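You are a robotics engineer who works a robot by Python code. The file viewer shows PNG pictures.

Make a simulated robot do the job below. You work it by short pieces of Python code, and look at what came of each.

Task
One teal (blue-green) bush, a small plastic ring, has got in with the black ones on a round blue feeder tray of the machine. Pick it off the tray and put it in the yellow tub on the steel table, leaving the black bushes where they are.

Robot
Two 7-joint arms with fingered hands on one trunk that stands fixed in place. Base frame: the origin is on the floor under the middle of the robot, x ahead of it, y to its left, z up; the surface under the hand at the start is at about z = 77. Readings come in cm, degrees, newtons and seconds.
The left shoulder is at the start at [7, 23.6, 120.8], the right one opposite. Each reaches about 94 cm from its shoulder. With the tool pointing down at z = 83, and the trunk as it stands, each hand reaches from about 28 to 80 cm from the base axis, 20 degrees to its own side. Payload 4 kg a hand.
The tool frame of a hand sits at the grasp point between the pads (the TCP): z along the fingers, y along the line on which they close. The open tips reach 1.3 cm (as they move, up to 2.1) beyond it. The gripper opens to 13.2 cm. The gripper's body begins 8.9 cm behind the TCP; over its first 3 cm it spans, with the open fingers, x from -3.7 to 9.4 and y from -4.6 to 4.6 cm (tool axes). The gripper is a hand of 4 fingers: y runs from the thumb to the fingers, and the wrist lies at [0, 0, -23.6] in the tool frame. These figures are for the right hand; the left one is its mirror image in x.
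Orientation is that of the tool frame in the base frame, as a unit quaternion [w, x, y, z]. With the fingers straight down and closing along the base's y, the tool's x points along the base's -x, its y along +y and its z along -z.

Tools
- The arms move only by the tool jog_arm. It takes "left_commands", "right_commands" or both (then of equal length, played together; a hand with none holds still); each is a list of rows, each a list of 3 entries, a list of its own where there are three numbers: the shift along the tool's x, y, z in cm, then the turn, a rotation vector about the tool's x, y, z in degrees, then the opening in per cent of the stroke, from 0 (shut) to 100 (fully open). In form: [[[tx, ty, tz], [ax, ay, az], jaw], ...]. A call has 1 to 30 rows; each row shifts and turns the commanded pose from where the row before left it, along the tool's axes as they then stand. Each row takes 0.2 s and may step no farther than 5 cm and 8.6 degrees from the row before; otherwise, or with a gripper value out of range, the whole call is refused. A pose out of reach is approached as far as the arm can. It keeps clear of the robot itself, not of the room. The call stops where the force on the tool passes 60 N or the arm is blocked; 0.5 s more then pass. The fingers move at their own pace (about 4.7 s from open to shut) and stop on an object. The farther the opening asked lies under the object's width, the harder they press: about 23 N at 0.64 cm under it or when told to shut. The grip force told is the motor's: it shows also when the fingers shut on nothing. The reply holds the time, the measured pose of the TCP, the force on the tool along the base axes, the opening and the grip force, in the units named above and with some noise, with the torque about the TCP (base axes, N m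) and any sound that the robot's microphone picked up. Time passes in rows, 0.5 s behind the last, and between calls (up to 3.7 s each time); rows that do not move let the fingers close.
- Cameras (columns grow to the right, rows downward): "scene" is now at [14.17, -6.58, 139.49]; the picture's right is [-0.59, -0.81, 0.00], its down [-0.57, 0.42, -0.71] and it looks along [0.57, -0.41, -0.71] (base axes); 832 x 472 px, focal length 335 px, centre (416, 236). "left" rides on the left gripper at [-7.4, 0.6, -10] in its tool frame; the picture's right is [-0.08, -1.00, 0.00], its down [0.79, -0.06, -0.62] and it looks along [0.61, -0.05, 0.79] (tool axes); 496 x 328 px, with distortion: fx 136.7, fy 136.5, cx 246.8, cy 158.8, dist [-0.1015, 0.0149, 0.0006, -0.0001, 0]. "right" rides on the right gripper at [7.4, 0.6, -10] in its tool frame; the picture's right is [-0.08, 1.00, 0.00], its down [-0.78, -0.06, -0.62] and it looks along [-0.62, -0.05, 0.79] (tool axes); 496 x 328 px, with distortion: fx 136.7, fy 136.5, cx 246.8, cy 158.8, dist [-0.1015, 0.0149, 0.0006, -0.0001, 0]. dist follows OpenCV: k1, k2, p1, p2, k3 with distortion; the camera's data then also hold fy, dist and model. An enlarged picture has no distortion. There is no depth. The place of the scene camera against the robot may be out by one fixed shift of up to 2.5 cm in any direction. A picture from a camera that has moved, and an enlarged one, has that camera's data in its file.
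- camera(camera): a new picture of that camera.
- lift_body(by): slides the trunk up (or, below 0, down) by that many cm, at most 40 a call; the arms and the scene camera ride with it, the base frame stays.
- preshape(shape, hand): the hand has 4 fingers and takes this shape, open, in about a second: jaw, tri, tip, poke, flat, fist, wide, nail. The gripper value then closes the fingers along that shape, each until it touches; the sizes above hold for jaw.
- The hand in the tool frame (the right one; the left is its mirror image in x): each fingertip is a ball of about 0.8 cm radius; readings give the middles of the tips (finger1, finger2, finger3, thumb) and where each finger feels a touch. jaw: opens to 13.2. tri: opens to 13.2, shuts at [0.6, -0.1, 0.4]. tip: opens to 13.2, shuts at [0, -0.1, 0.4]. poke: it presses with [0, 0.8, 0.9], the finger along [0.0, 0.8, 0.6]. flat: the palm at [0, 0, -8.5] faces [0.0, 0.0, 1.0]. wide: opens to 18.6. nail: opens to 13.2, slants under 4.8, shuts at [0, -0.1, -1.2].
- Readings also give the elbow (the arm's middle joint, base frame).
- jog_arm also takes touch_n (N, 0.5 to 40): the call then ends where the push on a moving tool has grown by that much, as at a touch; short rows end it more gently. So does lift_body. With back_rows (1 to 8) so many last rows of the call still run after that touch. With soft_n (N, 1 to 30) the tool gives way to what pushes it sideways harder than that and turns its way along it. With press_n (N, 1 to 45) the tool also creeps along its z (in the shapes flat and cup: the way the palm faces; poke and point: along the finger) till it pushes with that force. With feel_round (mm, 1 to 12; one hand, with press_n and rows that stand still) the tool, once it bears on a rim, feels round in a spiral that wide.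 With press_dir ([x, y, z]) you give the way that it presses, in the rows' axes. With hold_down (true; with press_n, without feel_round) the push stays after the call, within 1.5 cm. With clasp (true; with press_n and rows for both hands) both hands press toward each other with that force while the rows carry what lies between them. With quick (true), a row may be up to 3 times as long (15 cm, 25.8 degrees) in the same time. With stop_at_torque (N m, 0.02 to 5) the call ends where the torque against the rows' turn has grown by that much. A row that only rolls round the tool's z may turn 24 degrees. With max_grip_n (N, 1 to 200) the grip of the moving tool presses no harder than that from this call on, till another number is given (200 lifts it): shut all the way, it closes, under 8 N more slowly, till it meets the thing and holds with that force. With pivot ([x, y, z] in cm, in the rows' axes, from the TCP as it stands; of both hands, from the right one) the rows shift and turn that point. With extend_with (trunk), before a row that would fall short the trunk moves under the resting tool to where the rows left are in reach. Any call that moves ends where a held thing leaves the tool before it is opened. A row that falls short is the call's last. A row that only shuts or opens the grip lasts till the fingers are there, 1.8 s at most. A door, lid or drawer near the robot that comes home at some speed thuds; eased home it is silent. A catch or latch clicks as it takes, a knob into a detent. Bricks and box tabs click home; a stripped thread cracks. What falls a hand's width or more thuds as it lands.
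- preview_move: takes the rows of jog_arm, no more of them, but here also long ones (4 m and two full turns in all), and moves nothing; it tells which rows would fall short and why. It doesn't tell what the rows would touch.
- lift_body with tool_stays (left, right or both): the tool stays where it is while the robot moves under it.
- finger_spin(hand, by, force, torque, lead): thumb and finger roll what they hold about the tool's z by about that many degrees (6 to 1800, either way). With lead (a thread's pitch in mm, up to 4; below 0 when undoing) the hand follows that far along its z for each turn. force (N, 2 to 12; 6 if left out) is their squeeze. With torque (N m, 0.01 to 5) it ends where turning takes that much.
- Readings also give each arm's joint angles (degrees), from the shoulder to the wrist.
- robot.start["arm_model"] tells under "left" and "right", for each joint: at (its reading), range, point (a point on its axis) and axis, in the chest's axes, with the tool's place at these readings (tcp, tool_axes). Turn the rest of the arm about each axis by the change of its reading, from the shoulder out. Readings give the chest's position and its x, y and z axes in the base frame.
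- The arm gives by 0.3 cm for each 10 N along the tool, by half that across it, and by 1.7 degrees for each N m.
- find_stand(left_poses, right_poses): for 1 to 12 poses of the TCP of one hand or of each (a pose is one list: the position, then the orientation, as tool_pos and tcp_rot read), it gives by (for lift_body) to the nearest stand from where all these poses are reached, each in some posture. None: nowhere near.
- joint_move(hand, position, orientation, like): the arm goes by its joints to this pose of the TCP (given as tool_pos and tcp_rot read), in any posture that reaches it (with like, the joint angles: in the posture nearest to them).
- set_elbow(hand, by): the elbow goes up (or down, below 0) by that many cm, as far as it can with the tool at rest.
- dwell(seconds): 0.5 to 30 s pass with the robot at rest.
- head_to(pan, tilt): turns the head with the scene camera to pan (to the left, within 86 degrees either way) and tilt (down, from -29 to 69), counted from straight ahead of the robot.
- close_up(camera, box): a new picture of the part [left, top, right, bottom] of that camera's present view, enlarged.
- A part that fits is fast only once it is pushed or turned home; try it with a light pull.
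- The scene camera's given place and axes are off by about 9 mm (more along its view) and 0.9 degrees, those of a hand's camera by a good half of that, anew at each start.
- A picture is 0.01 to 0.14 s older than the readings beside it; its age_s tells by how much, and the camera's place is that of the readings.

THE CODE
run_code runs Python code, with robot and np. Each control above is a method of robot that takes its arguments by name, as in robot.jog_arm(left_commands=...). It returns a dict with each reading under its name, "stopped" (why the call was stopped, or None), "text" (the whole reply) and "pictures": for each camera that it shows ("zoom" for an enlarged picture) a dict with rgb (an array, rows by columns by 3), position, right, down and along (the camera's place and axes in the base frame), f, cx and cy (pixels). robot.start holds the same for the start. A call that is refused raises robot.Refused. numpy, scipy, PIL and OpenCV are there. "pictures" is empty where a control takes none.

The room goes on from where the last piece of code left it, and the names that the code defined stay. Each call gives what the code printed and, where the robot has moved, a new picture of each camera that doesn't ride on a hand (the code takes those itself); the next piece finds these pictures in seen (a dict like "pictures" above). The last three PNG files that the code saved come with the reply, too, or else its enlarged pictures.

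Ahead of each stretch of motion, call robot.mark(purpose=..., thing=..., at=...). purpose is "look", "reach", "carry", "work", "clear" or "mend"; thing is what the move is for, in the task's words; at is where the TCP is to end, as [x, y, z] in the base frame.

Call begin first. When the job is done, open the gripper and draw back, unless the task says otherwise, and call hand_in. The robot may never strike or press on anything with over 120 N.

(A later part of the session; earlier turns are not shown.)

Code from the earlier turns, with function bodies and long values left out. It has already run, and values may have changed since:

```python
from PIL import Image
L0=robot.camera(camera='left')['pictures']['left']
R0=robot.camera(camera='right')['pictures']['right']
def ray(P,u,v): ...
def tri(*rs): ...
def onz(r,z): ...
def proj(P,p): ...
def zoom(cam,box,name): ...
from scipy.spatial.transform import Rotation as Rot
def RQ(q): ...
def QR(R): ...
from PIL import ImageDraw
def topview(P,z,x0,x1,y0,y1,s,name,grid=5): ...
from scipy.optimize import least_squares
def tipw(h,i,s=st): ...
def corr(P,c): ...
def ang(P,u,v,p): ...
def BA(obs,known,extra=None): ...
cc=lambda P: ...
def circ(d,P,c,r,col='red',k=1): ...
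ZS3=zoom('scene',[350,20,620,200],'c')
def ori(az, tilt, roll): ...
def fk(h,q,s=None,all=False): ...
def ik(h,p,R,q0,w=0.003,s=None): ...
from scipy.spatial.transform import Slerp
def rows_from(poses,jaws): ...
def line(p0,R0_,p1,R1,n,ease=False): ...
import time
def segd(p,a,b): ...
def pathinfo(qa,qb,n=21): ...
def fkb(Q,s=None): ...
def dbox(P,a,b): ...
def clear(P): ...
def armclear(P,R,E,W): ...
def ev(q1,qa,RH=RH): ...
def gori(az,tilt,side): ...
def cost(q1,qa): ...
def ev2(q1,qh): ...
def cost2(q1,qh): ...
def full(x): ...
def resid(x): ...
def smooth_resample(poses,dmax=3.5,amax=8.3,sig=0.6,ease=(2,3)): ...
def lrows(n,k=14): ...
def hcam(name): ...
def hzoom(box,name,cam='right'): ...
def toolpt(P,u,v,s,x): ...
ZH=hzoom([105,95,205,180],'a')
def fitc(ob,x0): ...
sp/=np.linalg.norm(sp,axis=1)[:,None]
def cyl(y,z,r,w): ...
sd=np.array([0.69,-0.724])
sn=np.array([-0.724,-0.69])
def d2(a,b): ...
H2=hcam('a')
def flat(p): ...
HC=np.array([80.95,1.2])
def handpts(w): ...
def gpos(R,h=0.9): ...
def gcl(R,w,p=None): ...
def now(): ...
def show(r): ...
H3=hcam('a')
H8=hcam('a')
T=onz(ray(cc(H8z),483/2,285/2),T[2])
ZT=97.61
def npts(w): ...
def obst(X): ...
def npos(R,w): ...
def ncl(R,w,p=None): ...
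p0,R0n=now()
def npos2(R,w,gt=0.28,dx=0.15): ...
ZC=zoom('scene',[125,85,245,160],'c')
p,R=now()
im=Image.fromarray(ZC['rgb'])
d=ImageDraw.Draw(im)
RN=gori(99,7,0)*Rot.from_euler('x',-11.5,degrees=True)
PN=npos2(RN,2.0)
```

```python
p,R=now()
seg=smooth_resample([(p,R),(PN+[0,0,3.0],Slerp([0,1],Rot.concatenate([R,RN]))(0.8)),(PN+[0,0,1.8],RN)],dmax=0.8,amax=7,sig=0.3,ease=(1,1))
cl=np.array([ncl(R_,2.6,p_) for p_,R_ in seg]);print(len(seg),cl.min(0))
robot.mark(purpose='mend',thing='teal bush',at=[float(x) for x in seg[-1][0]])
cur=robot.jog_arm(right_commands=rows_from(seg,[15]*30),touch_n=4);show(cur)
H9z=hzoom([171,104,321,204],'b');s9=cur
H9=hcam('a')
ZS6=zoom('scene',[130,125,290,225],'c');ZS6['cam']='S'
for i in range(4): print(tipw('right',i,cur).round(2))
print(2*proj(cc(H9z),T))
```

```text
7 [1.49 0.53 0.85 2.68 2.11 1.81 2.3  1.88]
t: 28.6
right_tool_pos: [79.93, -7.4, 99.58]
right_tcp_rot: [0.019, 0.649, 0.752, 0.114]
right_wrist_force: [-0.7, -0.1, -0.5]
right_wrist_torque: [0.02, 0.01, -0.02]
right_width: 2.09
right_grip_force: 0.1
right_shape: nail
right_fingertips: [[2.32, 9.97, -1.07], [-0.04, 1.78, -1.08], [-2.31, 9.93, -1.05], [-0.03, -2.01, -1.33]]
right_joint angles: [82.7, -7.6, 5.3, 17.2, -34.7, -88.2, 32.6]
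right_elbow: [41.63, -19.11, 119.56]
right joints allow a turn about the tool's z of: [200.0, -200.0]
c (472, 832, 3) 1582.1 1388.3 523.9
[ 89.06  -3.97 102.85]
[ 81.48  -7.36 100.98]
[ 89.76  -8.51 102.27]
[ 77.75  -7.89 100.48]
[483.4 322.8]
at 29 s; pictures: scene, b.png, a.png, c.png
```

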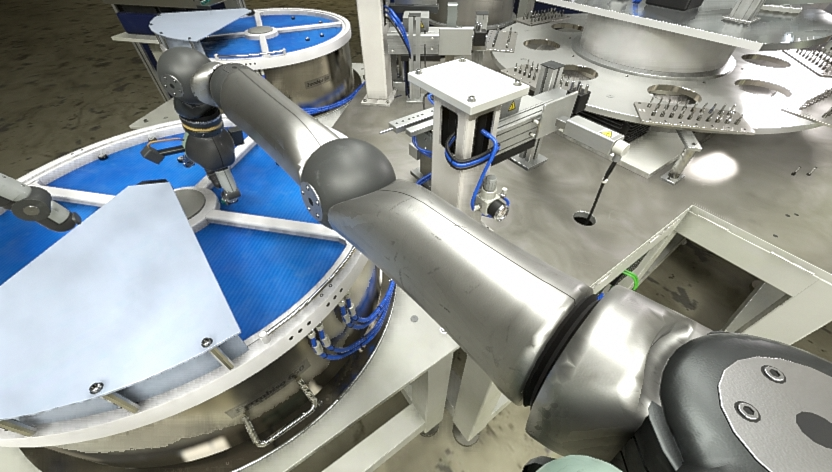

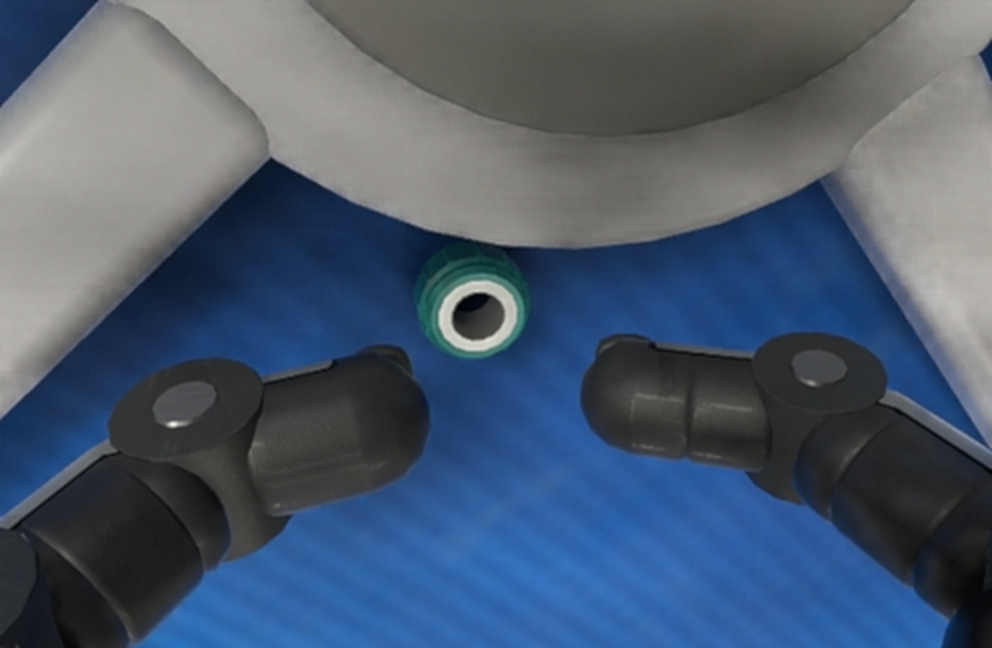

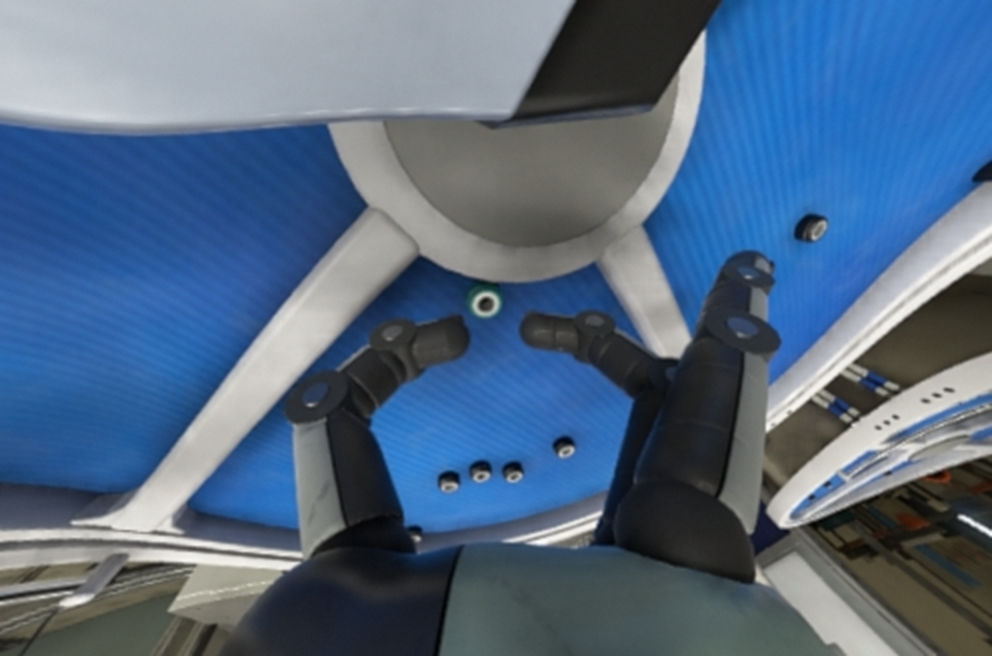

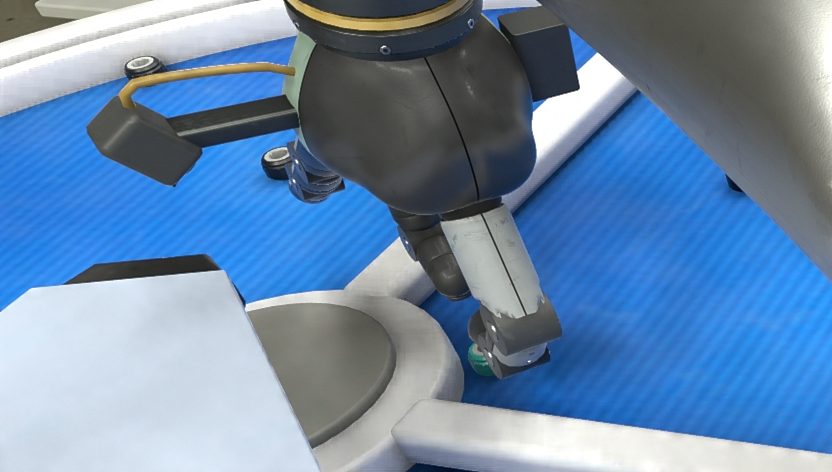

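```python
T=onz(ray(cc(H9z),478/2,315/2),T[2]);p,R=now()
print(T,'balls',toolpt(H9z,360/2,420/2,s9,0),toolpt(H9z,639/2,396/2,s9,0),'nails',toolpt(H9z,412/2,366/2,s9,0),toolpt(H9z,597/2,350/2,s9,0))
PN=npos2(R,2.09,gt=0.28,dx=0.08);print(PN-p,ncl(R,2.09,PN))
d=PN-p;assert np.linalg.norm(d[:2])<0.5
ps=[(p,R)]+[(np.array([PN[0],PN[1],p[2]-z]),R) for z in (0.3,0.7,1.1,1.35,1.55,1.68,1.8,1.9,2.0,2.1,2.2)]
robot.mark(purpose='mend',thing='teal bush',at=[float(x) for x in PN])
cur=robot.jog_arm(right_commands=rows_from(ps,[15]*30),touch_n=2.5);show(cur)
H10z=hzoom([171,104,321,204],'b');s10=cur
ZS6=zoom('scene',[130,125,290,225],'c');ZS6['cam']='S'
def touches():
    p,R=now()
    for i,t in enumerate(cur.get('right_touch',[])):
        if t is not None and not isinstance(t,str): print('touch',i,(p+R.apply(t)).round(2))
touches()
for i in range(4): print(tipw('right',i,cur).round(2))
```

```text
[79.62 -7.23 98.72] balls [ 0.   -2.05 -1.31] [ 0.    1.77 -1.21] nails [ 0.   -1.42 -0.21] [ 0.    1.3  -0.14]
[ 0.1385655   0.16601932 -1.78255091] [1.19 0.18 0.28 1.55 0.31 0.07 0.45 0.14]
t: 31.5
right_tool_pos: [80.23, -7.27, 97.61]
right_tcp_rot: [0.019, 0.649, 0.752, 0.114]
right_wrist_force: [0.3, -1.2, 0.8]
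right_wrist_torque: [-0.05, 0.05, 0.04]
right_width: 2.02
right_grip_force: 0.0
right_shape: nail
right_fingertips: [[2.32, 9.97, -1.07], [-0.04, 1.78, -1.08], [-2.31, 9.93, -1.05], [0.07, -1.9, -1.25]]
right_touch: [-, -, -, [-0.62, -2.12, -0.48]]
right_joint angles: [81.7, -7.8, 3.9, 16.0, -31.8, -85.8, 30.2]
right_elbow: [41.36, -19.24, 119.15]
right joints allow a turn about the tool's z of: [200.0, -200.0]
stopped in row 11 (right hand): the force on the tool changed by as much as was asked; the commanded pose now lies on the row's line, as far along as the tool got
c (472, 832, 3) 1582.1 1388.3 523.9
touch 3 [78.18 -8.23 97.59]
[ 89.36  -3.84 100.88]
[81.78 -7.23 99.01]
[ 90.06  -8.38 100.3 ]
[78.15 -7.64 98.46]
at 32 s; pictures: scene, b.png, c.png
```

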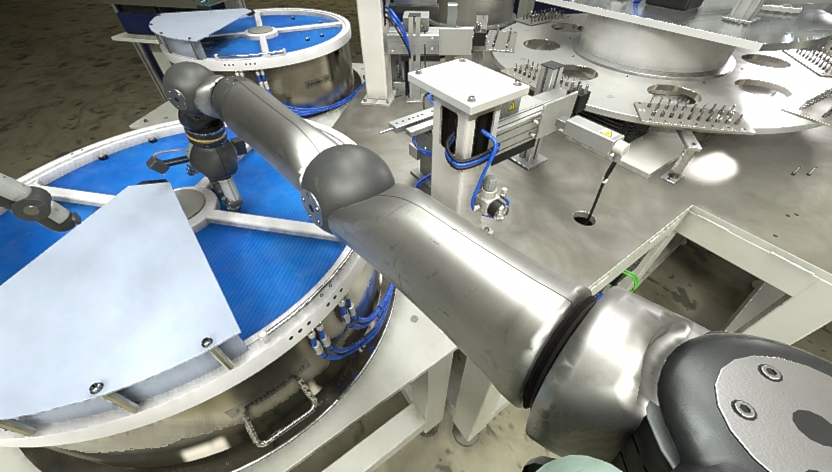

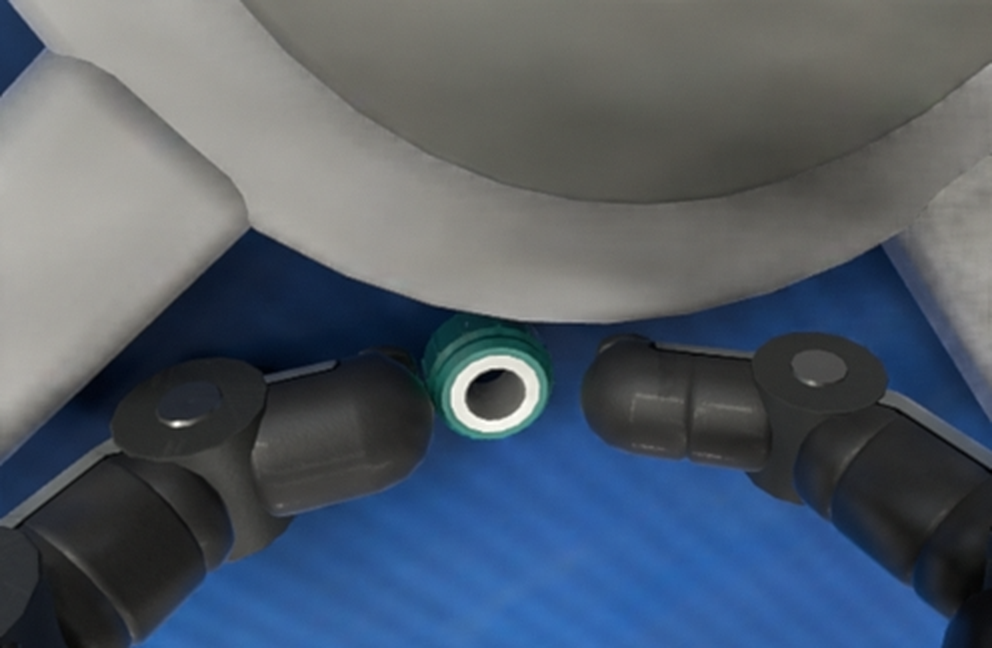

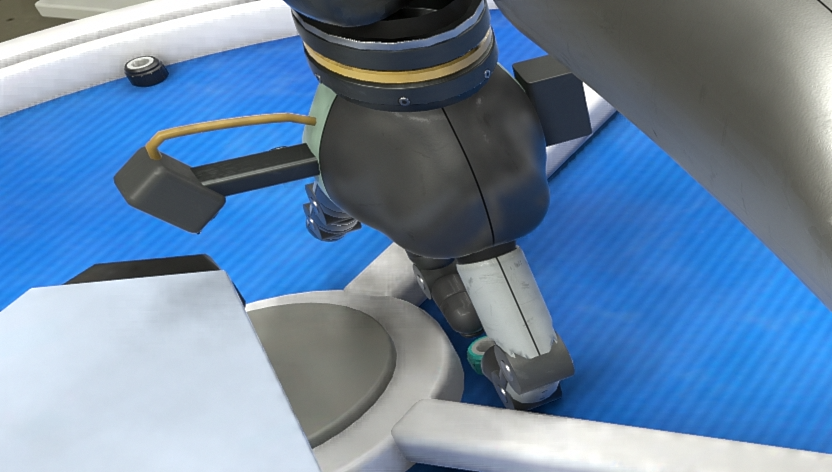

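```python
p,R=now();print(onz(ray(cc(H10z),495/2,394/2),T[2]))
robot.mark(purpose='mend',thing='teal bush',at=[float(x) for x in p])
cur=robot.jog_arm(right_commands=[[[0,0,0],[0,0,0],0]]*2,max_grip_n=5,press_n=3,press_dir=[float(x) for x in R.inv().apply([0,0,-1])]);show(cur)
H11z=hzoom([201,130,291,190],'b')
ZS6=zoom('scene',[190,165,270,215],'c');ZS6['cam']='S'
touches()
for i in range(4): print(tipw('right',i,cur).round(2))
```

```text
[79.85 -7.18 98.72]
t: 33.1
right_tool_pos: [80.32, -7.32, 97.68]
right_tcp_rot: [0.023, 0.648, 0.752, 0.117]
right_wrist_force: [2.3, -0.2, 3.1]
right_mean force: [1.45, 0.04, 3.25]
right_wrist_torque: [-0.02, -0.28, 0.03]
right_width: 1.27
right_grip_force: 5.3
right_shape: nail
right_fingertips: [[2.29, 9.14, -0.32], [0.02, 1.41, -1.07], [-2.36, 9.51, -0.61], [0.03, -1.58, -1.34]]
right_touch: [-, [-0.04, 0.79, -0.43], [-2.42, 9.44, -0.05], [0.02, -0.96, -0.51]]
right_joint angles: [81.2, -7.6, 3.6, 17.1, -33.2, -85.6, 31.4]
right_elbow: [41.4, -18.97, 118.79]
right joints allow a turn about the tool's z of: [200.0, -200.0]
c (472, 832, 3) 3164.1 2171.8 670.2
touch 1 [81.01 -7.32 98.26]
touch 2 [89.85 -8.45 99.39]
touch 3 [79.29 -7.5  97.98]
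[ 88.76  -3.91 100.14]
[81.48 -7.27 99.01]
[89.8  -8.46 99.95]
[78.53 -7.7  98.66]
at 33 s; pictures: scene, b.png, c.png
```

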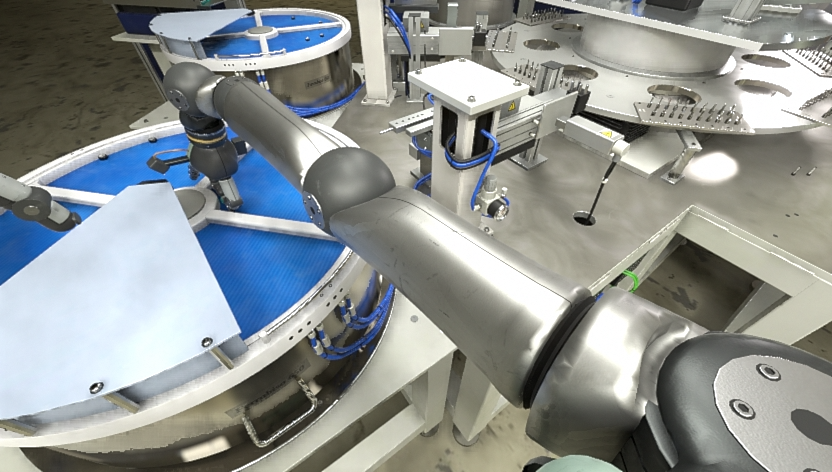

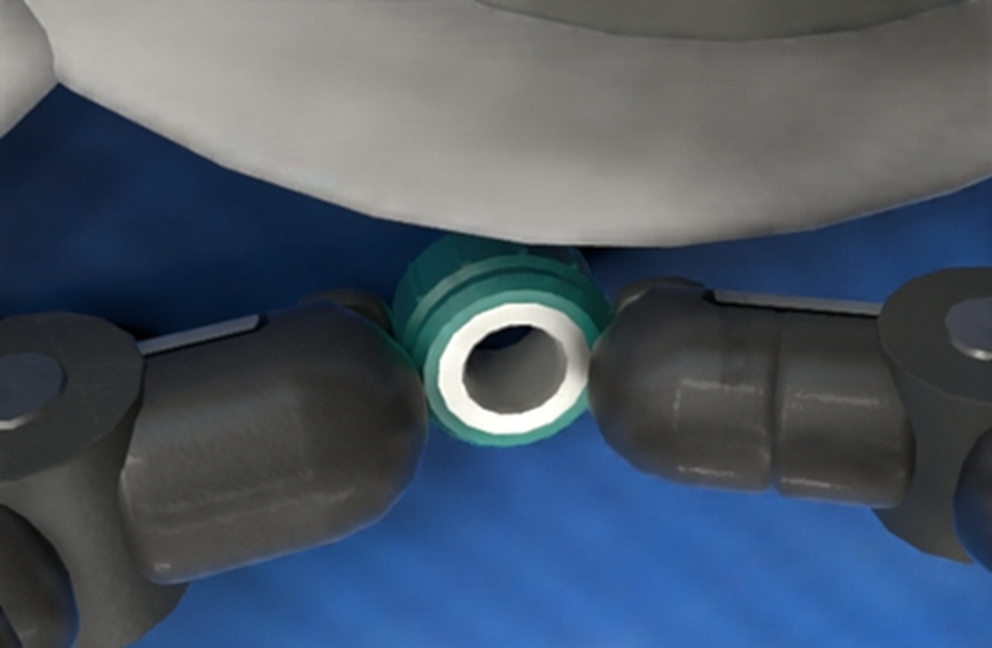

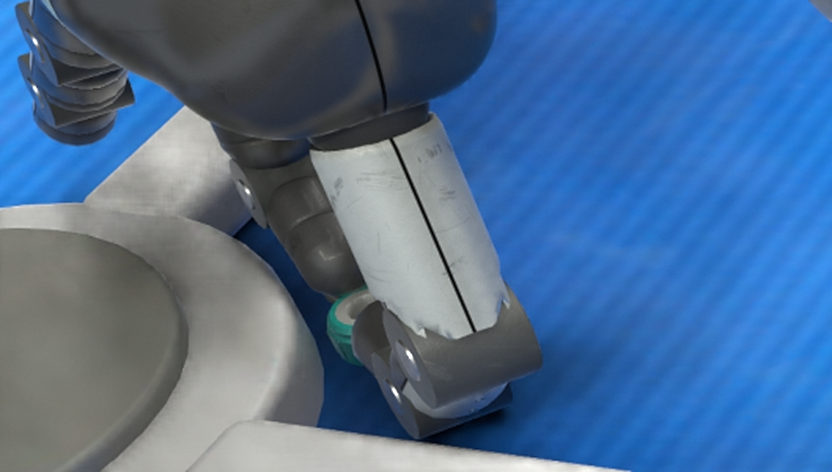

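```python
p,R=now()
ps=[(p,R)]+[(p+[-0.06*z,-0.06*z,z],R) for z in (0.4,1.1,1.9,2.7,3.2)]
robot.mark(purpose='carry',thing='teal bush',at=[float(x) for x in ps[-1][0]])
cur=robot.jog_arm(right_commands=rows_from(ps,[0]*30));show(cur)
H12z=hzoom([201,130,291,190],'b')
ZS6=zoom('scene',[190,155,270,215],'c');ZS6['cam']='S'
touches()
```

```text
t: 34.5
right_tool_pos: [79.99, -7.4, 100.63]
right_tcp_rot: [0.019, 0.648, 0.753, 0.113]
right_wrist_force: [0.5, 0.5, 0.4]
right_wrist_torque: [-0.01, 0.0, -0.02]
right_width: 1.26
right_grip_force: 5.1
right_shape: nail
right_fingertips: [[2.29, 9.14, -0.32], [0.02, 1.41, -1.07], [-2.36, 9.06, -0.16], [0.03, -1.58, -1.34]]
right_touch: [-, [-0.03, 0.82, -0.48], -, [-0.02, -0.84, -0.51]]
right_joint angles: [83.6, -7.7, 5.8, 17.0, -34.5, -89.1, 32.4]
right_elbow: [41.55, -18.84, 120.43]
right joints allow a turn about the tool's z of: [200.0, -200.0]
c (472, 832, 3) 2636.8 1879.2 637.2
touch 1 [ 80.71  -7.39 101.25]
touch 3 [ 79.09  -7.61 100.96]
at 34 s; pictures: scene, b.png, c.png
```

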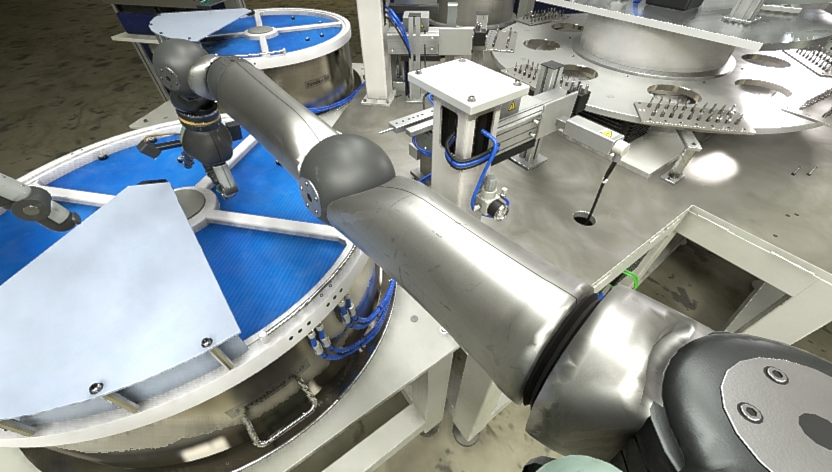

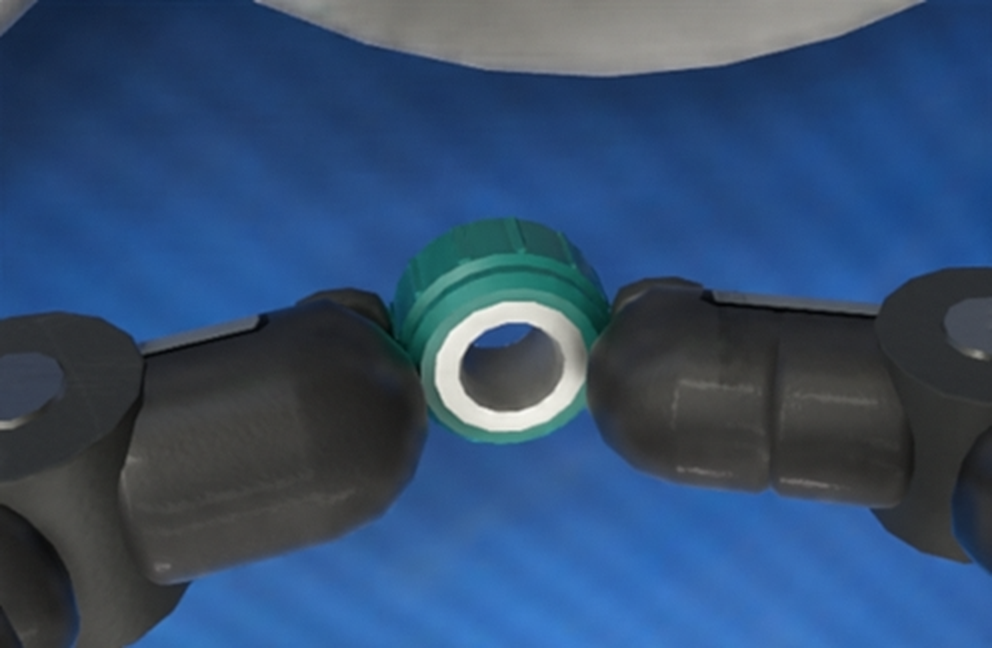

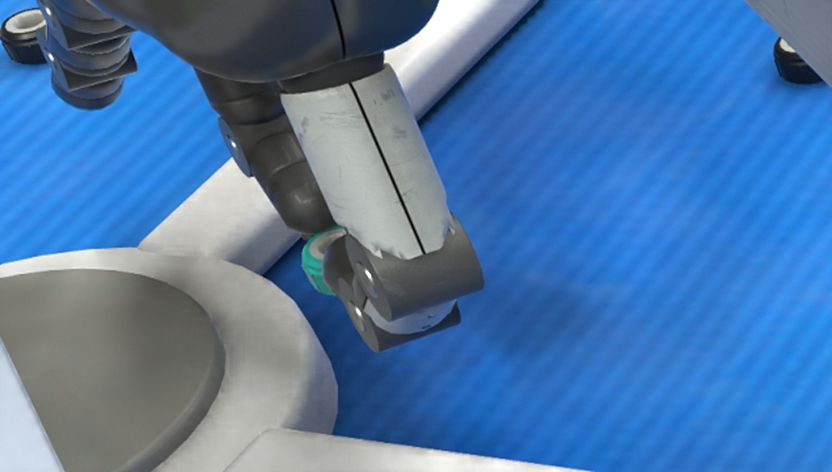

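```python
print('hose apex',tri(ray(cc(ZS3),443,330),ray(cc(R0),461/2,232/2)),'loop',tri(ray(cc(ZS3),360,383),ray(cc(R0),455/2,270/2)),tri(ray(cc(ZS3),312,340),ray(cc(R0),487/2,295/2)))
TUB=np.array([41.0,-48.7,82.4])
def wori(az,lean,ld): # yaw az, z leaning by lean toward azimuth ld
    a=np.radians(ld);return Rot.from_rotvec(np.radians(lean)*np.array([np.sin(a),-np.cos(a),0]))*gori(az,0,0)
p,R=now()
way=[(p,R),(np.array([76,-10.5,104.6]),wori(101,18,15)),(np.array([63,-21,107]),wori(106,24,0)),(np.array([50,-33,105.6]),wori(112,20,-15)),(np.array([43,-43.5,98]),wori(118,8,-30)),(np.array([41,-48.4,91]),wori(120,0,0)),(TUB+[0,0,4.5],wori(120,0,0))]
seg=smooth_resample(way,dmax=3.6,amax=6,sig=0.35,ease=(2,2));print(len(seg))
HPn=np.array([[0,0,0],[0,-4.8,-1.5],[3.2,10,0.6],[-3.2,10,0.6],[9.4,-1.5,-10],[9.4,2.7,-10],[-7,0,-9],[-7,0,-12],[0,-6.7,-5]])
def clear2(P):
    df=d2(np.hypot(P[...,0]-81,P[...,1]-1.2)-39.5,P[...,2]-101.8)
    return np.array([df.min(),dbox(P,[53,-65,0],[76,-47,117.5]).min(),dbox(P,[50,-62,88],[76,-46,110]).min(),dbox(P,[40,-2.5,0],[84,45,106.3]).min()])
q=np.array(cur['right_joint angles'])
for p_,R_ in seg[1:]:
    q,er=ik('right',p_,R_,q,s=cur);F=fk('right',q,cur,all=True)[2]
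    print(p_.round(1),clear2(p_+R_.apply(HPn)).round(1),(clear2(F[5][None]).min()-5.5).round(1),q.round(0),round(er,2),F[3].round(0))
print(robot.preview_move(right_commands=rows_from(seg+[(TUB-[0,0,3],seg[-1][1])],[0]*30))['text'])
```

```text
hose apex (array([ 48.11, -49.33, 110.77]), [0.12, 0.12]) loop (array([ 57.18, -52.05, 100.34]), [0.72, 0.72]) (array([ 58.64, -48.1 , 104.73]), [0.99, 0.99])
22
[ 79.3  -8.  101.4] [-0.4 30.6 29.7  4.6] 14.5 [ 80.  -8.   8.  25. -42. -93.  38.] 0.0 [ 42. -19. 118.]
[ 77.7  -9.2 102.7] [ 0.9 29.7 28.9  3.4] 15.8 [  73.  -10.   14.   40.  -51. -103.   43.] 0.0 [ 41. -18. 114.]
[ 75.2 -11.2 104.2] [ 2.4 28.  27.4  3.7] 17.5 [  67.  -15.   21.   58.  -56. -115.   40.] 0.0 [ 40. -15. 110.]
[ 72.5 -13.3 105.1] [ 3.1 26.1 25.6  5.8] 18.7 [  56.   -8.   -3.   78.   -2. -115.   -3.] 0.32 [ 37. -18. 104.]
[ 69.8 -15.5 105.7] [ 3.6 24.2 23.7  7.9] 18.9 [  51.   -6.   -5.   87.    0. -115.   -6.] 2.3 [ 36. -20. 102.]
[ 67.1 -17.8 106.1] [ 4.  22.2 21.8 10. ] 18.0 [  46.   -4.   -4.   96.    0. -115.   -9.] 3.97 [ 34. -21.  99.]
[ 64.4 -20.  106.4] [ 4.2 20.1 19.9 11.9] 16.9 [  41.   -2.   -3.  104.    0. -115.  -12.] 5.4 [ 32. -22.  97.]
[ 61.7 -22.4 106.5] [ 4.3 18.  17.9 13.6] 15.8 [  36.    0.   -2.  112.    0. -115.  -15.] 6.67 [ 30. -23.  95.]
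[ 59.  -24.7 106.4] [ 4.3 15.9 15.9 15.2] 14.6 [  31.    2.    1.  118.    0. -115.  -19.] 7.81 [ 28. -24.  93.]
[ 56.4 -27.1 106.2] [ 4.4 13.7 13.9 16.8] 14.1 [  26.    3.    3.  124.    0. -115.  -23.] 8.8 [ 25. -25.  91.]
[ 53.9 -29.6 105.7] [ 4.2 11.4 11.7 18.6] 14.1 [  21.    3.    7.  129.    0. -115.  -28.] 9.62 [ 23. -26.  90.]
[ 51.5 -32.1 105. ] [ 4.8  9.3  9.4 20.5] 14.7 [  17.    4.   10.  133.    0. -115.  -33.] 10.24 [ 20. -26.  89.]
[ 49.3 -34.6 103.9] [ 3.3  7.6  6.8 22.5] 14.1 [  13.    3.   15.  135.    0. -115.  -38.] 10.68 [ 18. -26.  88.]
[ 47.3 -37.2 102.4] [ 1.8  6.6  4.4 24.7] 13.1 [  10.    3.   19.  136.    0. -115.  -44.] 10.94 [ 16. -26.  88.]
[ 45.6 -39.7 100.6] [ 4.2  6.5  3.3 27.1] 12.0 [   8.    3.   23.  136.    0. -115.  -49.] 11.06 [ 15. -26.  87.]
[ 44.  -42.2  98.6] [ 7.   6.5  4.2 29.5] 10.8 [   7.    3.   27.  134.    0. -115.  -55.] 11.01 [ 14. -26.  87.]
[ 42.7 -44.5  96.2] [ 9.6  4.4  3.4 32. ] 9.6 [   6.    3.   31.  131.    0. -115.  -59.] 10.75 [ 13. -27.  87.]
[ 41.8 -46.6  93.5] [11.8  2.7  1.5 34.3] 8.3 [   6.    4.   34.  127.    0. -115.  -63.] 10.22 [ 13. -27.  87.]
[ 41.1 -48.2  90.4] [13.5  1.9  0.  36.1] 7.1 [   6.    4.   36.  122.    0. -115.  -66.] 9.19 [ 13. -28.  87.]
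[ 41.  -48.6  88.1] [13.9  1.8  0.5 36.6] 6.5 [   6.    5.   37.  119.    0. -115.  -67.] 7.9 [ 14. -28.  87.]
[ 41.  -48.7  86.9] [14.   1.8  1.7 36.7] 6.2 [   6.    5.   37.  118.    0. -115.  -67.] 7.15 [ 14. -28.  87.]
right hand would fall short: row 4, 5, 6, 7, 8, 9, 10, 11, 12, 13, 14, 15, 16, 17, 18, 19, 20, 21, 22 (row 4: joint 6 at its end (1 is at the shoulder); short by 0.6 cm and 0.0 degrees; another posture of the arm reaches the last pose; with extend_with the robot looks for a place from which the rows are in reach)
right fingertips at the last pose, as now bent (base frame): [[47.9, -42.2, 79.6], [42.3, -48.1, 80.4], [50.0, -46.3, 79.5], [39.7, -49.6, 80.6]]
at 34 s; pictures: scene
```

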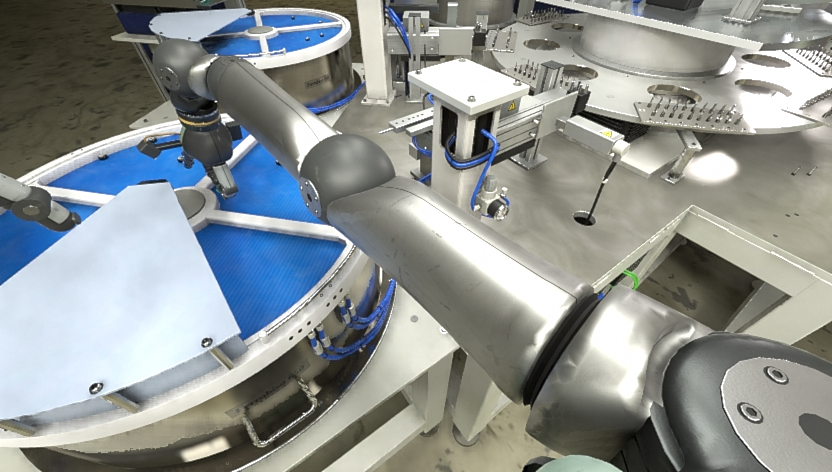

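```python
def ony(r,y): o,d=r;return (o+d*(y-o[1])/d[1]).round(1)
for y in (-50,-53):
    print(y,'hose',[ony(ray(cc(L0),u/2,v/2),y).tolist() for u,v in ((805,166),(850,174),(900,180),(950,183),(988,180))],'\n loop',[ony(ray(cc(L0),u/2,v/2),y).tolist() for u,v in ((884,156),(910,180),(930,115))])
cS=[(407,290),(425,303),(440,320),(441,338),(432,358),(420,380),(408,405),(397,435),(388,465)]
cR=np.array([(416,320),(407,300),(405,285),(415,270),(435,256),(452,243),(460,232)])/2
cRd=np.array([np.interp(np.linspace(0,6,120),range(7),cR[:,i]) for i in (0,1)]).T
for u,v in cS:
    b=min((tri(ray(cc(ZS3),u,v),ray(cc(R0),*c)) for c in cRd),key=lambda t:t[1][0]);print(b)
```

```text
-50 hose [[54.5, -50.0, 93.4], [54.5, -50.0, 99.5], [54.5, -50.0, 104.2], [54.5, -50.0, 107.4], [54.7, -50.0, 108.8]] 
 loop [[56.5, -50.0, 101.2], [54.6, -50.0, 104.9], [59.8, -50.0, 101.5]]
-53 hose [[54.4, -53.0, 90.8], [54.5, -53.0, 97.3], [54.5, -53.0, 102.3], [54.4, -53.0, 105.6], [54.7, -53.0, 107.2]] 
 loop [[56.6, -53.0, 99.1], [54.5, -53.0, 103.0], [60.1, -53.0, 99.4]]
(array([ 58.33, -56.33, 107.03]), [0.02, 0.02])
(array([ 56.65, -56.74, 106.53]), [0.02, 0.02])
(array([ 54.9 , -56.77, 105.85]), [0.01, 0.01])
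(array([ 48.99, -50.15, 109.51]), [0.0, 0.0])
(array([ 49.69, -50.41, 107.5 ]), [0.0, 0.0])
(array([ 56.92, -57.94,  98.83]), [0.0, 0.0])
(array([ 57.22, -57.28,  96.37]), [0.0, 0.0])
(array([ 53.03, -51.76,  98.16]), [0.0, 0.0])
(array([ 53.8 , -51.94,  94.54]), [0.1, 0.1])
at 34 s; pictures: none, as the robot has not moved
```

```python
qa=np.array(cur['right_joint angles']);NW=12
PT_=TUB+[0,0,4.5]
def clear3(P):
    df=d2(np.hypot(P[...,0]-81,P[...,1]-1.2)-39.5,P[...,2]-101.8)
    return np.min([df,dbox(P,[53.5,-65,0],[76,-47,117.5]),dbox(P,[49,-60,87.5],[56,-55,93]),dbox(P,[40,-2.5,0],[84,45,106.3]),dbox(P,[-20,-15,0],[17,15,150])],0)
lo3=np.array([-50,-15,-138,10,-76,-106,-160.]);hi3=np.array([160,72,138,132,76,106,160.])
need=np.full(NW+1,4.5);need[0]=-9;need[1]=1.5;need[2]=3.5;need[-3:]=3.5
def resid3(x):
    Q=np.vstack([qa,x.reshape(NW,7)]);P,R,E,W=fkb(Q,cur)
    H=P[:,None]+np.einsum('nij,kj->nki',R,HPn)
    cl=np.min([clear3(H).min(1),clear3(W)-6,clear3(E)-7,clear3((E+W)/2)-6],0)
    return np.concatenate([np.diff(P,axis=0).ravel(),16*np.diff(R,axis=0).ravel(),0.5*np.diff(E,axis=0).ravel(),0.15*np.diff(Q,axis=0).ravel(),8*np.maximum(0,need-cl),0.8*np.diff(P,2,axis=0).ravel(),30*(P[-1]-PT_),600*R[-1,:2,2],4*(P[-2,:2]-PT_[:2])])
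sols=[]
for g in ([70,40,-80,100,-70,0,90],[90,30,-110,100,-70,20,120]):
    qe,er=ik('right',PT_,wori(110,0,0),np.array(g,float),s=cur);print(qe.round(0),er)
    x0=np.clip(np.array([qa+(qe-qa)*t for t in np.linspace(0,1,NW+1)[1:]]),lo3+.1,hi3-.1).ravel()
    s=least_squares(resid3,x0,bounds=(np.tile(lo3,NW),np.tile(hi3,NW)),max_nfev=120);sols.append(s);print(s.cost)
s=min(sols,key=lambda s:s.cost);Q=np.vstack([qa,s.x.reshape(NW,7)]);P,R,E,W=fkb(Q,cur)
print(np.hstack([Q.round(0),P.round(0),R[:,:,2].round(2),R[:,:2,1].round(1),E.round(0)]))
way=[now()]+[(P[i],Rot.from_matrix(R[i])) for i in range(1,NW+1)]
yv=R[-1,:,1];azT=np.degrees(np.arctan2(yv[0],-yv[1]));RT=wori(azT,0,0);way[-1]=(PT_,RT);print(azT)
seg=smooth_resample(way,dmax=3.6,amax=6,sig=0.4,ease=(2,2));print(len(seg),[round(float(clear3(p_+R_.apply(HPn)).min()),1) for p_,R_ in seg])
print(robot.preview_move(right_commands=rows_from(seg+[(TUB-[0,0,3],RT)],[0]*30))['text'])
```

```text
[  98.   83. -103.  108.  -84.   -1.   94.] 0.007613765118818909
16224.251792948697
[ 100.   83. -106.  108.  -84.   -1.   94.] 0.0016296025619750266
6793.600856056338
[[  84.     -8.      6.     17.    -34.    -89.     32.     80.     -7.    101.      0.18    0.14   -0.97    1.      0.1    42.    -19.    120.  ]
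 [  82.     -2.      2.     24.    -46.    -89.     37.     82.    -14.    104.      0.29    0.06   -0.95    0.9     0.2    42.    -22.    120.  ]
 [  81.      4.     -3.     30.    -56.    -85.     41.     83.    -21.    106.      0.4    -0.02   -0.91    0.9     0.2    42.    -26.    119.  ]
 [  80.     12.    -10.     36.    -63.    -77.     46.     84.    -28.    107.      0.51   -0.08   -0.86    0.8     0.2    41.    -30.    118.  ]
 [  79.     21.    -21.     41.    -68.    -65.     51.     85.    -35.    108.      0.59   -0.12   -0.8     0.8     0.3    40.    -35.    118.  ]
 [  78.     31.    -36.     50.    -66.    -49.     55.     85.    -38.    107.      0.67   -0.11   -0.73    0.7     0.4    38.    -40.    117.  ]
 [  77.     41.    -54.     62.    -61.    -34.     65.     83.    -38.    104.      0.71   -0.06   -0.7     0.7     0.4    35.    -44.    117.  ]
 [  76.     44.    -58.     67.    -65.    -35.     76.     80.    -40.     99.      0.64   -0.14   -0.76    0.8     0.3    34.    -46.    116.  ]
 [  64.     50.    -69.     71.    -67.    -32.     78.     67.    -44.     79.      0.33   -0.2    -0.92    0.9     0.4    30.    -48.    111.  ]
 [  60.     54.    -76.     79.    -70.    -26.     84.     57.    -42.     72.      0.16   -0.15   -0.98    0.9     0.4    28.    -49.    110.  ]
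 [  67.     65.    -89.     94.    -73.    -20.     90.     48.    -45.     74.      0.04   -0.15   -0.99    0.9     0.5    23.    -53.    114.  ]
 [  85.     70.   -107.    100.    -75.     -8.     77.     43.    -46.     77.     -0.07   -0.1    -0.99    0.7     0.7    22.    -55.    119.  ]
 [ 120.     72.   -136.    103.    -76.      6.     70.     43.    -48.     86.     -0.07   -0.02   -1.      0.7     0.7    19.    -56.    126.  ]]
137.41951075459994
32 [-1.2, -0.7, 0.2, 1.5, 2.4, 3.2, 3.8, 4.2, 4.4, 4.4, 3.5, 1.7, 0.8, 0.4, -2.7, -3.5, -5.2, -4.2, -3.1, -2.0, -1.2, -0.7, -0.5, -0.8, -1.1, 1.6, 3.5, 4.6, 3.8, 3.3, 3.7, 4.4]
right hand would fall short: row 27, 28, 29, 30 (row 27: joint 6 at its end (1 is at the shoulder); short by 0.5 cm and 1.0 degrees; another posture of the arm reaches the last pose; with extend_with the robot looks for a place from which the rows are in reach)
right fingertips at the last pose, as now bent (base frame): [[45.9, -40.2, 85.9], [42.2, -47.5, 86.8], [49.1, -43.5, 85.8], [40.2, -49.6, 87.0]]
at 34 s; pictures: scene
```

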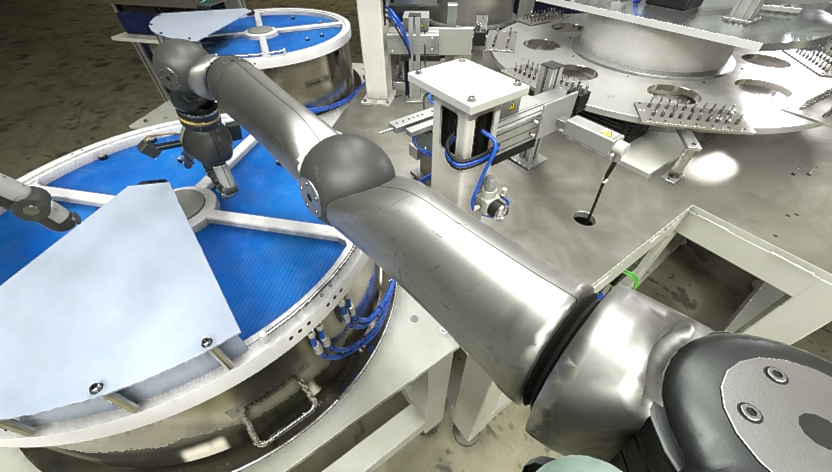

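```python
p,R_=now()
wp=[p,[76,-10.5,104.6],[63,-21,107],[49.5,-33,106.3],[42.5,-43,99],[40.5,-48.4,91.5],PT_]
sg=smooth_resample([(np.array(w,float),R_) for w in wp],dmax=5.6,sig=0.35,ease=(0,0));PP=np.array([a for a,_ in sg]);NW=len(PP)-1;print(NW)
off=p-fkb(qa[None],cur)[0][0]
lo3=np.array([-50,-15,-138,10,-77,-104,-160.]);hi3=np.array([160,74,138,128,77,104,160.])
need=np.full(NW+1,3.8);need[0]=-9;need[1]=1.5;need[2]=3
def resid3(x):
    Q=np.vstack([qa,x.reshape(NW,7)]);P,R,E,W=fkb(Q,cur);P=P+off
    H=P[:,None]+np.einsum('nij,kj->nki',R,HPn)
    cl=np.min([clear3(H).min(1),clear3(W)-6,clear3(E)-7,clear3((E+W)/2)-6],0)
    return np.concatenate([6*(P-PP).ravel(),22*np.diff(R,axis=0).ravel(),0.4*np.diff(E,axis=0).ravel(),0.12*np.diff(Q,axis=0).ravel(),6*np.maximum(0,need-cl),55*R[-1,:2,2]])
q=qa.copy();x0=[]
for i in range(1,NW+1):
    t=i/NW;g=np.array([np.interp(t,[0,.3,.6,1],v) for v in ([84,62,55,90],[-8,30,60,72],[6,-25,-50,-100],[17,85,115,110],[-34,-70,-75,-75],[-89,-55,-20,0],[32,70,85,90])])
    r=least_squares(lambda q:np.concatenate([fkb(q[None],cur)[0][0]+off-PP[i],0.05*(q-g)]),g,bounds=(lo3,hi3));x0.append(r.x)
s=least_squares(resid3,np.clip(np.array(x0),lo3+.01,hi3-.01).ravel(),bounds=(np.tile(lo3,NW),np.tile(hi3,NW)),max_nfev=150);print(s.cost)
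Q=np.vstack([qa,s.x.reshape(NW,7)]);P,R,E,W=fkb(Q,cur);P=P+off
print(np.hstack([Q.round(0),P.round(0),R[:,:,2].round(2),R[:,:2,1].round(1),E.round(0)]))
way=[now()]+[(PP[i],Rot.from_matrix(R[i])) for i in range(1,NW+1)];RT=way[-1][1]
seg=smooth_resample(way,dmax=3.6,amax=7,sig=0.4,ease=(2,2));print(len(seg),[round(float(clear3(p_+R_.apply(HPn)).min()),1) for p_,R_ in seg])
print(robot.preview_move(right_commands=rows_from(seg+[(TUB-[0,0,3],RT)],[0]*30))['text'])
```

```text
13
2148.7693089564764
[[  84.     -8.      6.     17.    -34.    -89.     32.     80.     -7.    101.      0.18    0.14   -0.97    1.      0.1    42.    -19.    120.  ]
 [  74.     -9.      5.     41.    -66.   -103.     51.     78.    -10.    103.      0.34   -0.05   -0.94    0.9     0.3    41.    -18.    115.  ]
 [  47.     -4.     -7.     94.    -59.   -103.     35.     73.    -13.    106.      0.72   -0.14   -0.68    0.6     0.5    35.    -21.    100.  ]
 [  49.     31.    -26.    115.    -77.    -64.     71.     69.    -17.    107.      0.88    0.1    -0.47    0.3     0.6    32.    -40.    103.  ]
 [  55.     49.    -32.    121.    -77.    -41.     83.     65.    -20.    107.      0.81    0.22   -0.54    0.3     0.6    28.    -48.    110.  ]
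 [  56.     60.    -30.    123.    -77.    -22.     89.     61.    -23.    107.      0.71    0.32   -0.63    0.4     0.6    24.    -53.    113.  ]
 [  46.     68.    -19.    122.    -75.     -4.     92.     57.    -27.    107.      0.59    0.44   -0.68    0.5     0.5    19.    -55.    114.  ]
 [  31.     73.     -4.    116.    -77.     14.     92.     53.    -30.    106.      0.45    0.57   -0.69    0.6     0.3    15.    -56.    114.  ]
 [  14.     74.      9.    107.    -77.     30.     90.     50.    -33.    104.      0.33    0.74   -0.59    0.8     0.2    13.    -57.    113.  ]
 [ 139.     74.   -134.     97.    -77.     46.     92.     47.    -37.    103.      0.01    0.58   -0.81    0.9     0.3    17.    -56.    129.  ]
 [ 132.     74.   -138.     89.    -77.     53.     90.     45.    -40.     99.     -0.06    0.67   -0.74    1.      0.2    17.    -56.    127.  ]
 [ 118.     74.   -138.     75.    -77.     68.     83.     44.    -43.     95.     -0.04    0.82   -0.57    1.      0.1    19.    -56.    125.  ]
 [ 115.     74.   -138.     74.    -77.     58.     93.     42.    -47.     90.     -0.08    0.71   -0.7     1.     -0.1    19.    -56.    124.  ]
 [ 121.     74.   -138.     93.    -77.     23.    110.     41.    -48.     86.     -0.15    0.24   -0.96    1.     -0.1    18.    -56.    125.  ]]
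35 [-1.2, -0.8, -0.1, 0.8, 1.3, 1.4, 1.5, 1.5, 1.4, 1.4, 1.5, 1.7, 2.1, 2.2, 2.3, 2.4, 4.0, 4.6, 4.3, 3.5, 3.6, 3.8, 4.3, 5.0, 6.3, 5.3, 3.2, 1.8, 2.6, 2.9, 2.8, 2.7, 2.7, 2.7, 2.6]
right hand would fall short: row 14, 15, 16, 17, 18, 19, 20, 21, 22, 23, 24, 25, 26, 27 (row 14: joint 6 at its end (1 is at the shoulder); short by 1.5 cm and 3.0 degrees; another posture of the arm reaches the last pose; with extend_with the robot looks for a place from which the rows are in reach)
right fingertips at the last pose, as now bent (base frame): [[50.4, -46.7, 90.3], [42.5, -48.6, 91.0], [49.6, -50.4, 87.8], [39.5, -48.6, 91.7]]
at 34 s; pictures: scene
```

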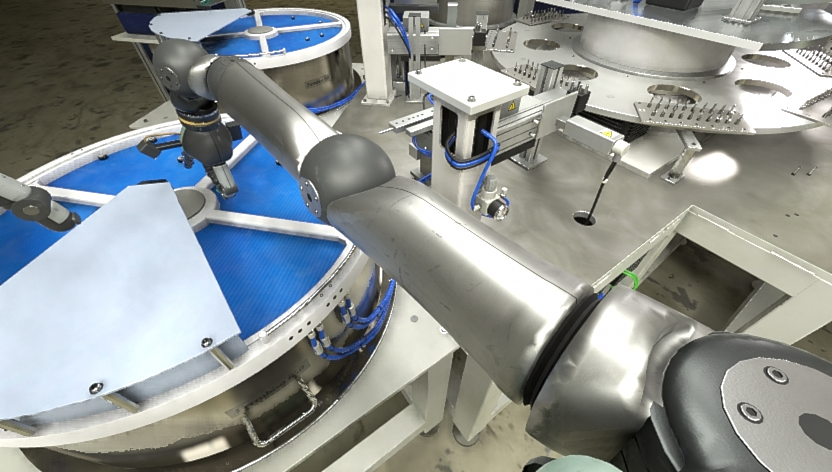

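```python
p,R_=now();t0=time.time()
def carry(h,lm,ld,lf,ldf,azf=120,start=None):
    p,R_=start or (now()[0]+[0,0,h],now()[1]);z0=p[2]
    zz=lambda t,zmin: max(zmin,z0+(106.5-z0)*t)
    way=[(p,R_),(np.array([75,-11.3,zz(.17,104.6)]),wori(101,(lm+13)/2,ld+15)),(np.array([63,-21,zz(.55,107)]),wori(104,lm,ld)),(np.array([49.5,-33,106.5]),wori(110,lm,ld-15)),(np.array([42.5,-43,99]),wori(azf-4,(lm+lf)/2+3,ldf)),(np.array([40.6,-48.2,91.5]),wori(azf,lf+(lm-lf)*.15,ldf)),(PT_,wori(azf,lf,ldf))]
    return smooth_resample(way,dmax=3.8,amax=7,sig=0.35,ease=(2,2))
for h in (7,12,18):
  for lm in (25,40):
    for lf in (0,15):
        seg=carry(h,lm,0,lf,-35)
        t=robot.preview_move(right_commands=rows_from(seg+[(TUB-[0,0,3],seg[-1][1])],[0]*30))['text'].split('\n')[0]
        print(h,lm,lf,len(seg),t[:170])
print(time.time()-t0)
```

```text
7 25 0 21 right hand would fall short: row 6, 7, 8, 9, 10, 11, 12, 13, 14, 15, 16, 17, 18, 19, 20, 21 (row 6: joint 6 at its end (1 is at the shoulder); short by 3.7 cm and 2.0 deg
7 25 15 21 right hand would fall short: row 6, 7, 8, 9, 10, 11, 12, 13, 14, 15, 16, 17, 18, 19, 20, 21 (row 6: joint 6 at its end (1 is at the shoulder); short by 3.7 cm and 2.0 deg
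7 40 0 22 right hand would fall short: row 14, 15, 16, 17, 18, 19, 20, 21, 22 (row 14: joint 6 at its end (1 is at the shoulder); short by 3.1 cm and 4.0 degrees; another posture o
7 40 15 22 every row is in reach
12 25 0 21 right hand would fall short: row 7, 8, 9, 10, 11, 12, 13, 14, 15, 16, 17, 18, 19, 20, 21 (row 7: joint 6 at its end (1 is at the shoulder); short by 3.3 cm and 2.0 degree
12 25 15 21 right hand would fall short: row 7, 8, 9, 10, 11, 12, 13, 14, 15, 16, 17, 18 (row 7: joint 6 at its end (1 is at the shoulder); short by 3.3 cm and 2.0 degrees; another p
12 40 0 22 every row is in reach
12 40 15 22 every row is in reach
18 25 0 22 every row is in reach
18 25 15 22 every row is in reach
18 40 0 22 every row is in reach
18 40 15 22 every row is in reach
3.035644769668579
at 34 s; pictures: scene
```

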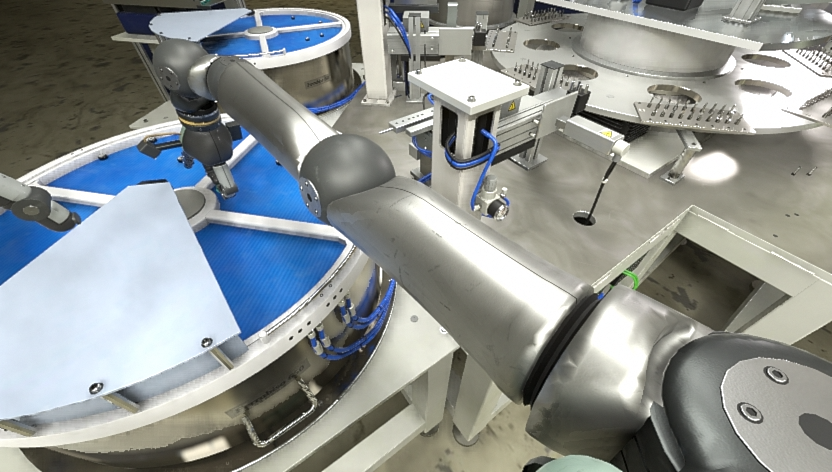

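```python
seg=carry(15,33,0,0,-35)
t=robot.preview_move(right_commands=rows_from(seg+[(TUB-[0,0,3],seg[-1][1])],[0]*30))['text'];print(t);assert 'every row' in t
cl=[round(float(min(clear3(p_+R_.apply(HPn)).min(),clear3(p_+R_.apply([[0,0,-23.6],[0,0,-16]])).min()-6)),1) for p_,R_ in seg];print(cl);assert min(cl)>2.8
robot.mark(purpose='carry',thing='teal bush',at=[float(x) for x in PT_])
cur=robot.lift_body(by=15);show(cur)
assert cur['right_grip_force']>3 and cur['right_width']>1.1
seg=carry(0,33,0,0,-35)
t=robot.preview_move(right_commands=rows_from(seg+[(TUB-[0,0,3],seg[-1][1])],[0]*30))['text'];print(t);assert 'every row' in t
cur=robot.jog_arm(right_commands=rows_from(seg,[0]*30));show(cur)
H13=hcam('a');H13z=hzoom([156,70,336,220],'b');s13=cur
S13=robot.camera(camera='scene')['pictures']['scene'];S13['cam']='S';u,v=proj(cc(S13),TUB)
ZS7=zoom('scene',[int(u-80),int(v-60),int(u+80),int(v+35)],'c');ZS7['cam']='S'
```

```text
every row is in reach
right fingertips at the last pose, as now bent (base frame): [[47.9, -42.2, 64.6], [42.3, -48.0, 65.4], [50.0, -46.2, 64.6], [39.7, -49.5, 65.6]]
[10.5, 10.6, 11.0, 11.7, 10.7, 9.7, 8.8, 7.9, 7.0, 6.2, 6.2, 6.0, 7.2, 5.4, 3.6, 4.8, 6.3, 4.4, 3.1, 2.6, 2.4, 2.3]
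Traceback (most recent call last):
  File "code48", line 3, in <module>
    cl=[round(float(min(clear3(p_+R_.apply(HPn)).min(),clear3(p_+R_.apply([[0,0,-23.6],[0,0,-16]])).min()-6)),1) for p_,R_ in seg];print(cl);assert min(cl)>2.8
                                                                                                                                                    ^^^^^^^^^^^
AssertionError
at 34 s; pictures: scene
```

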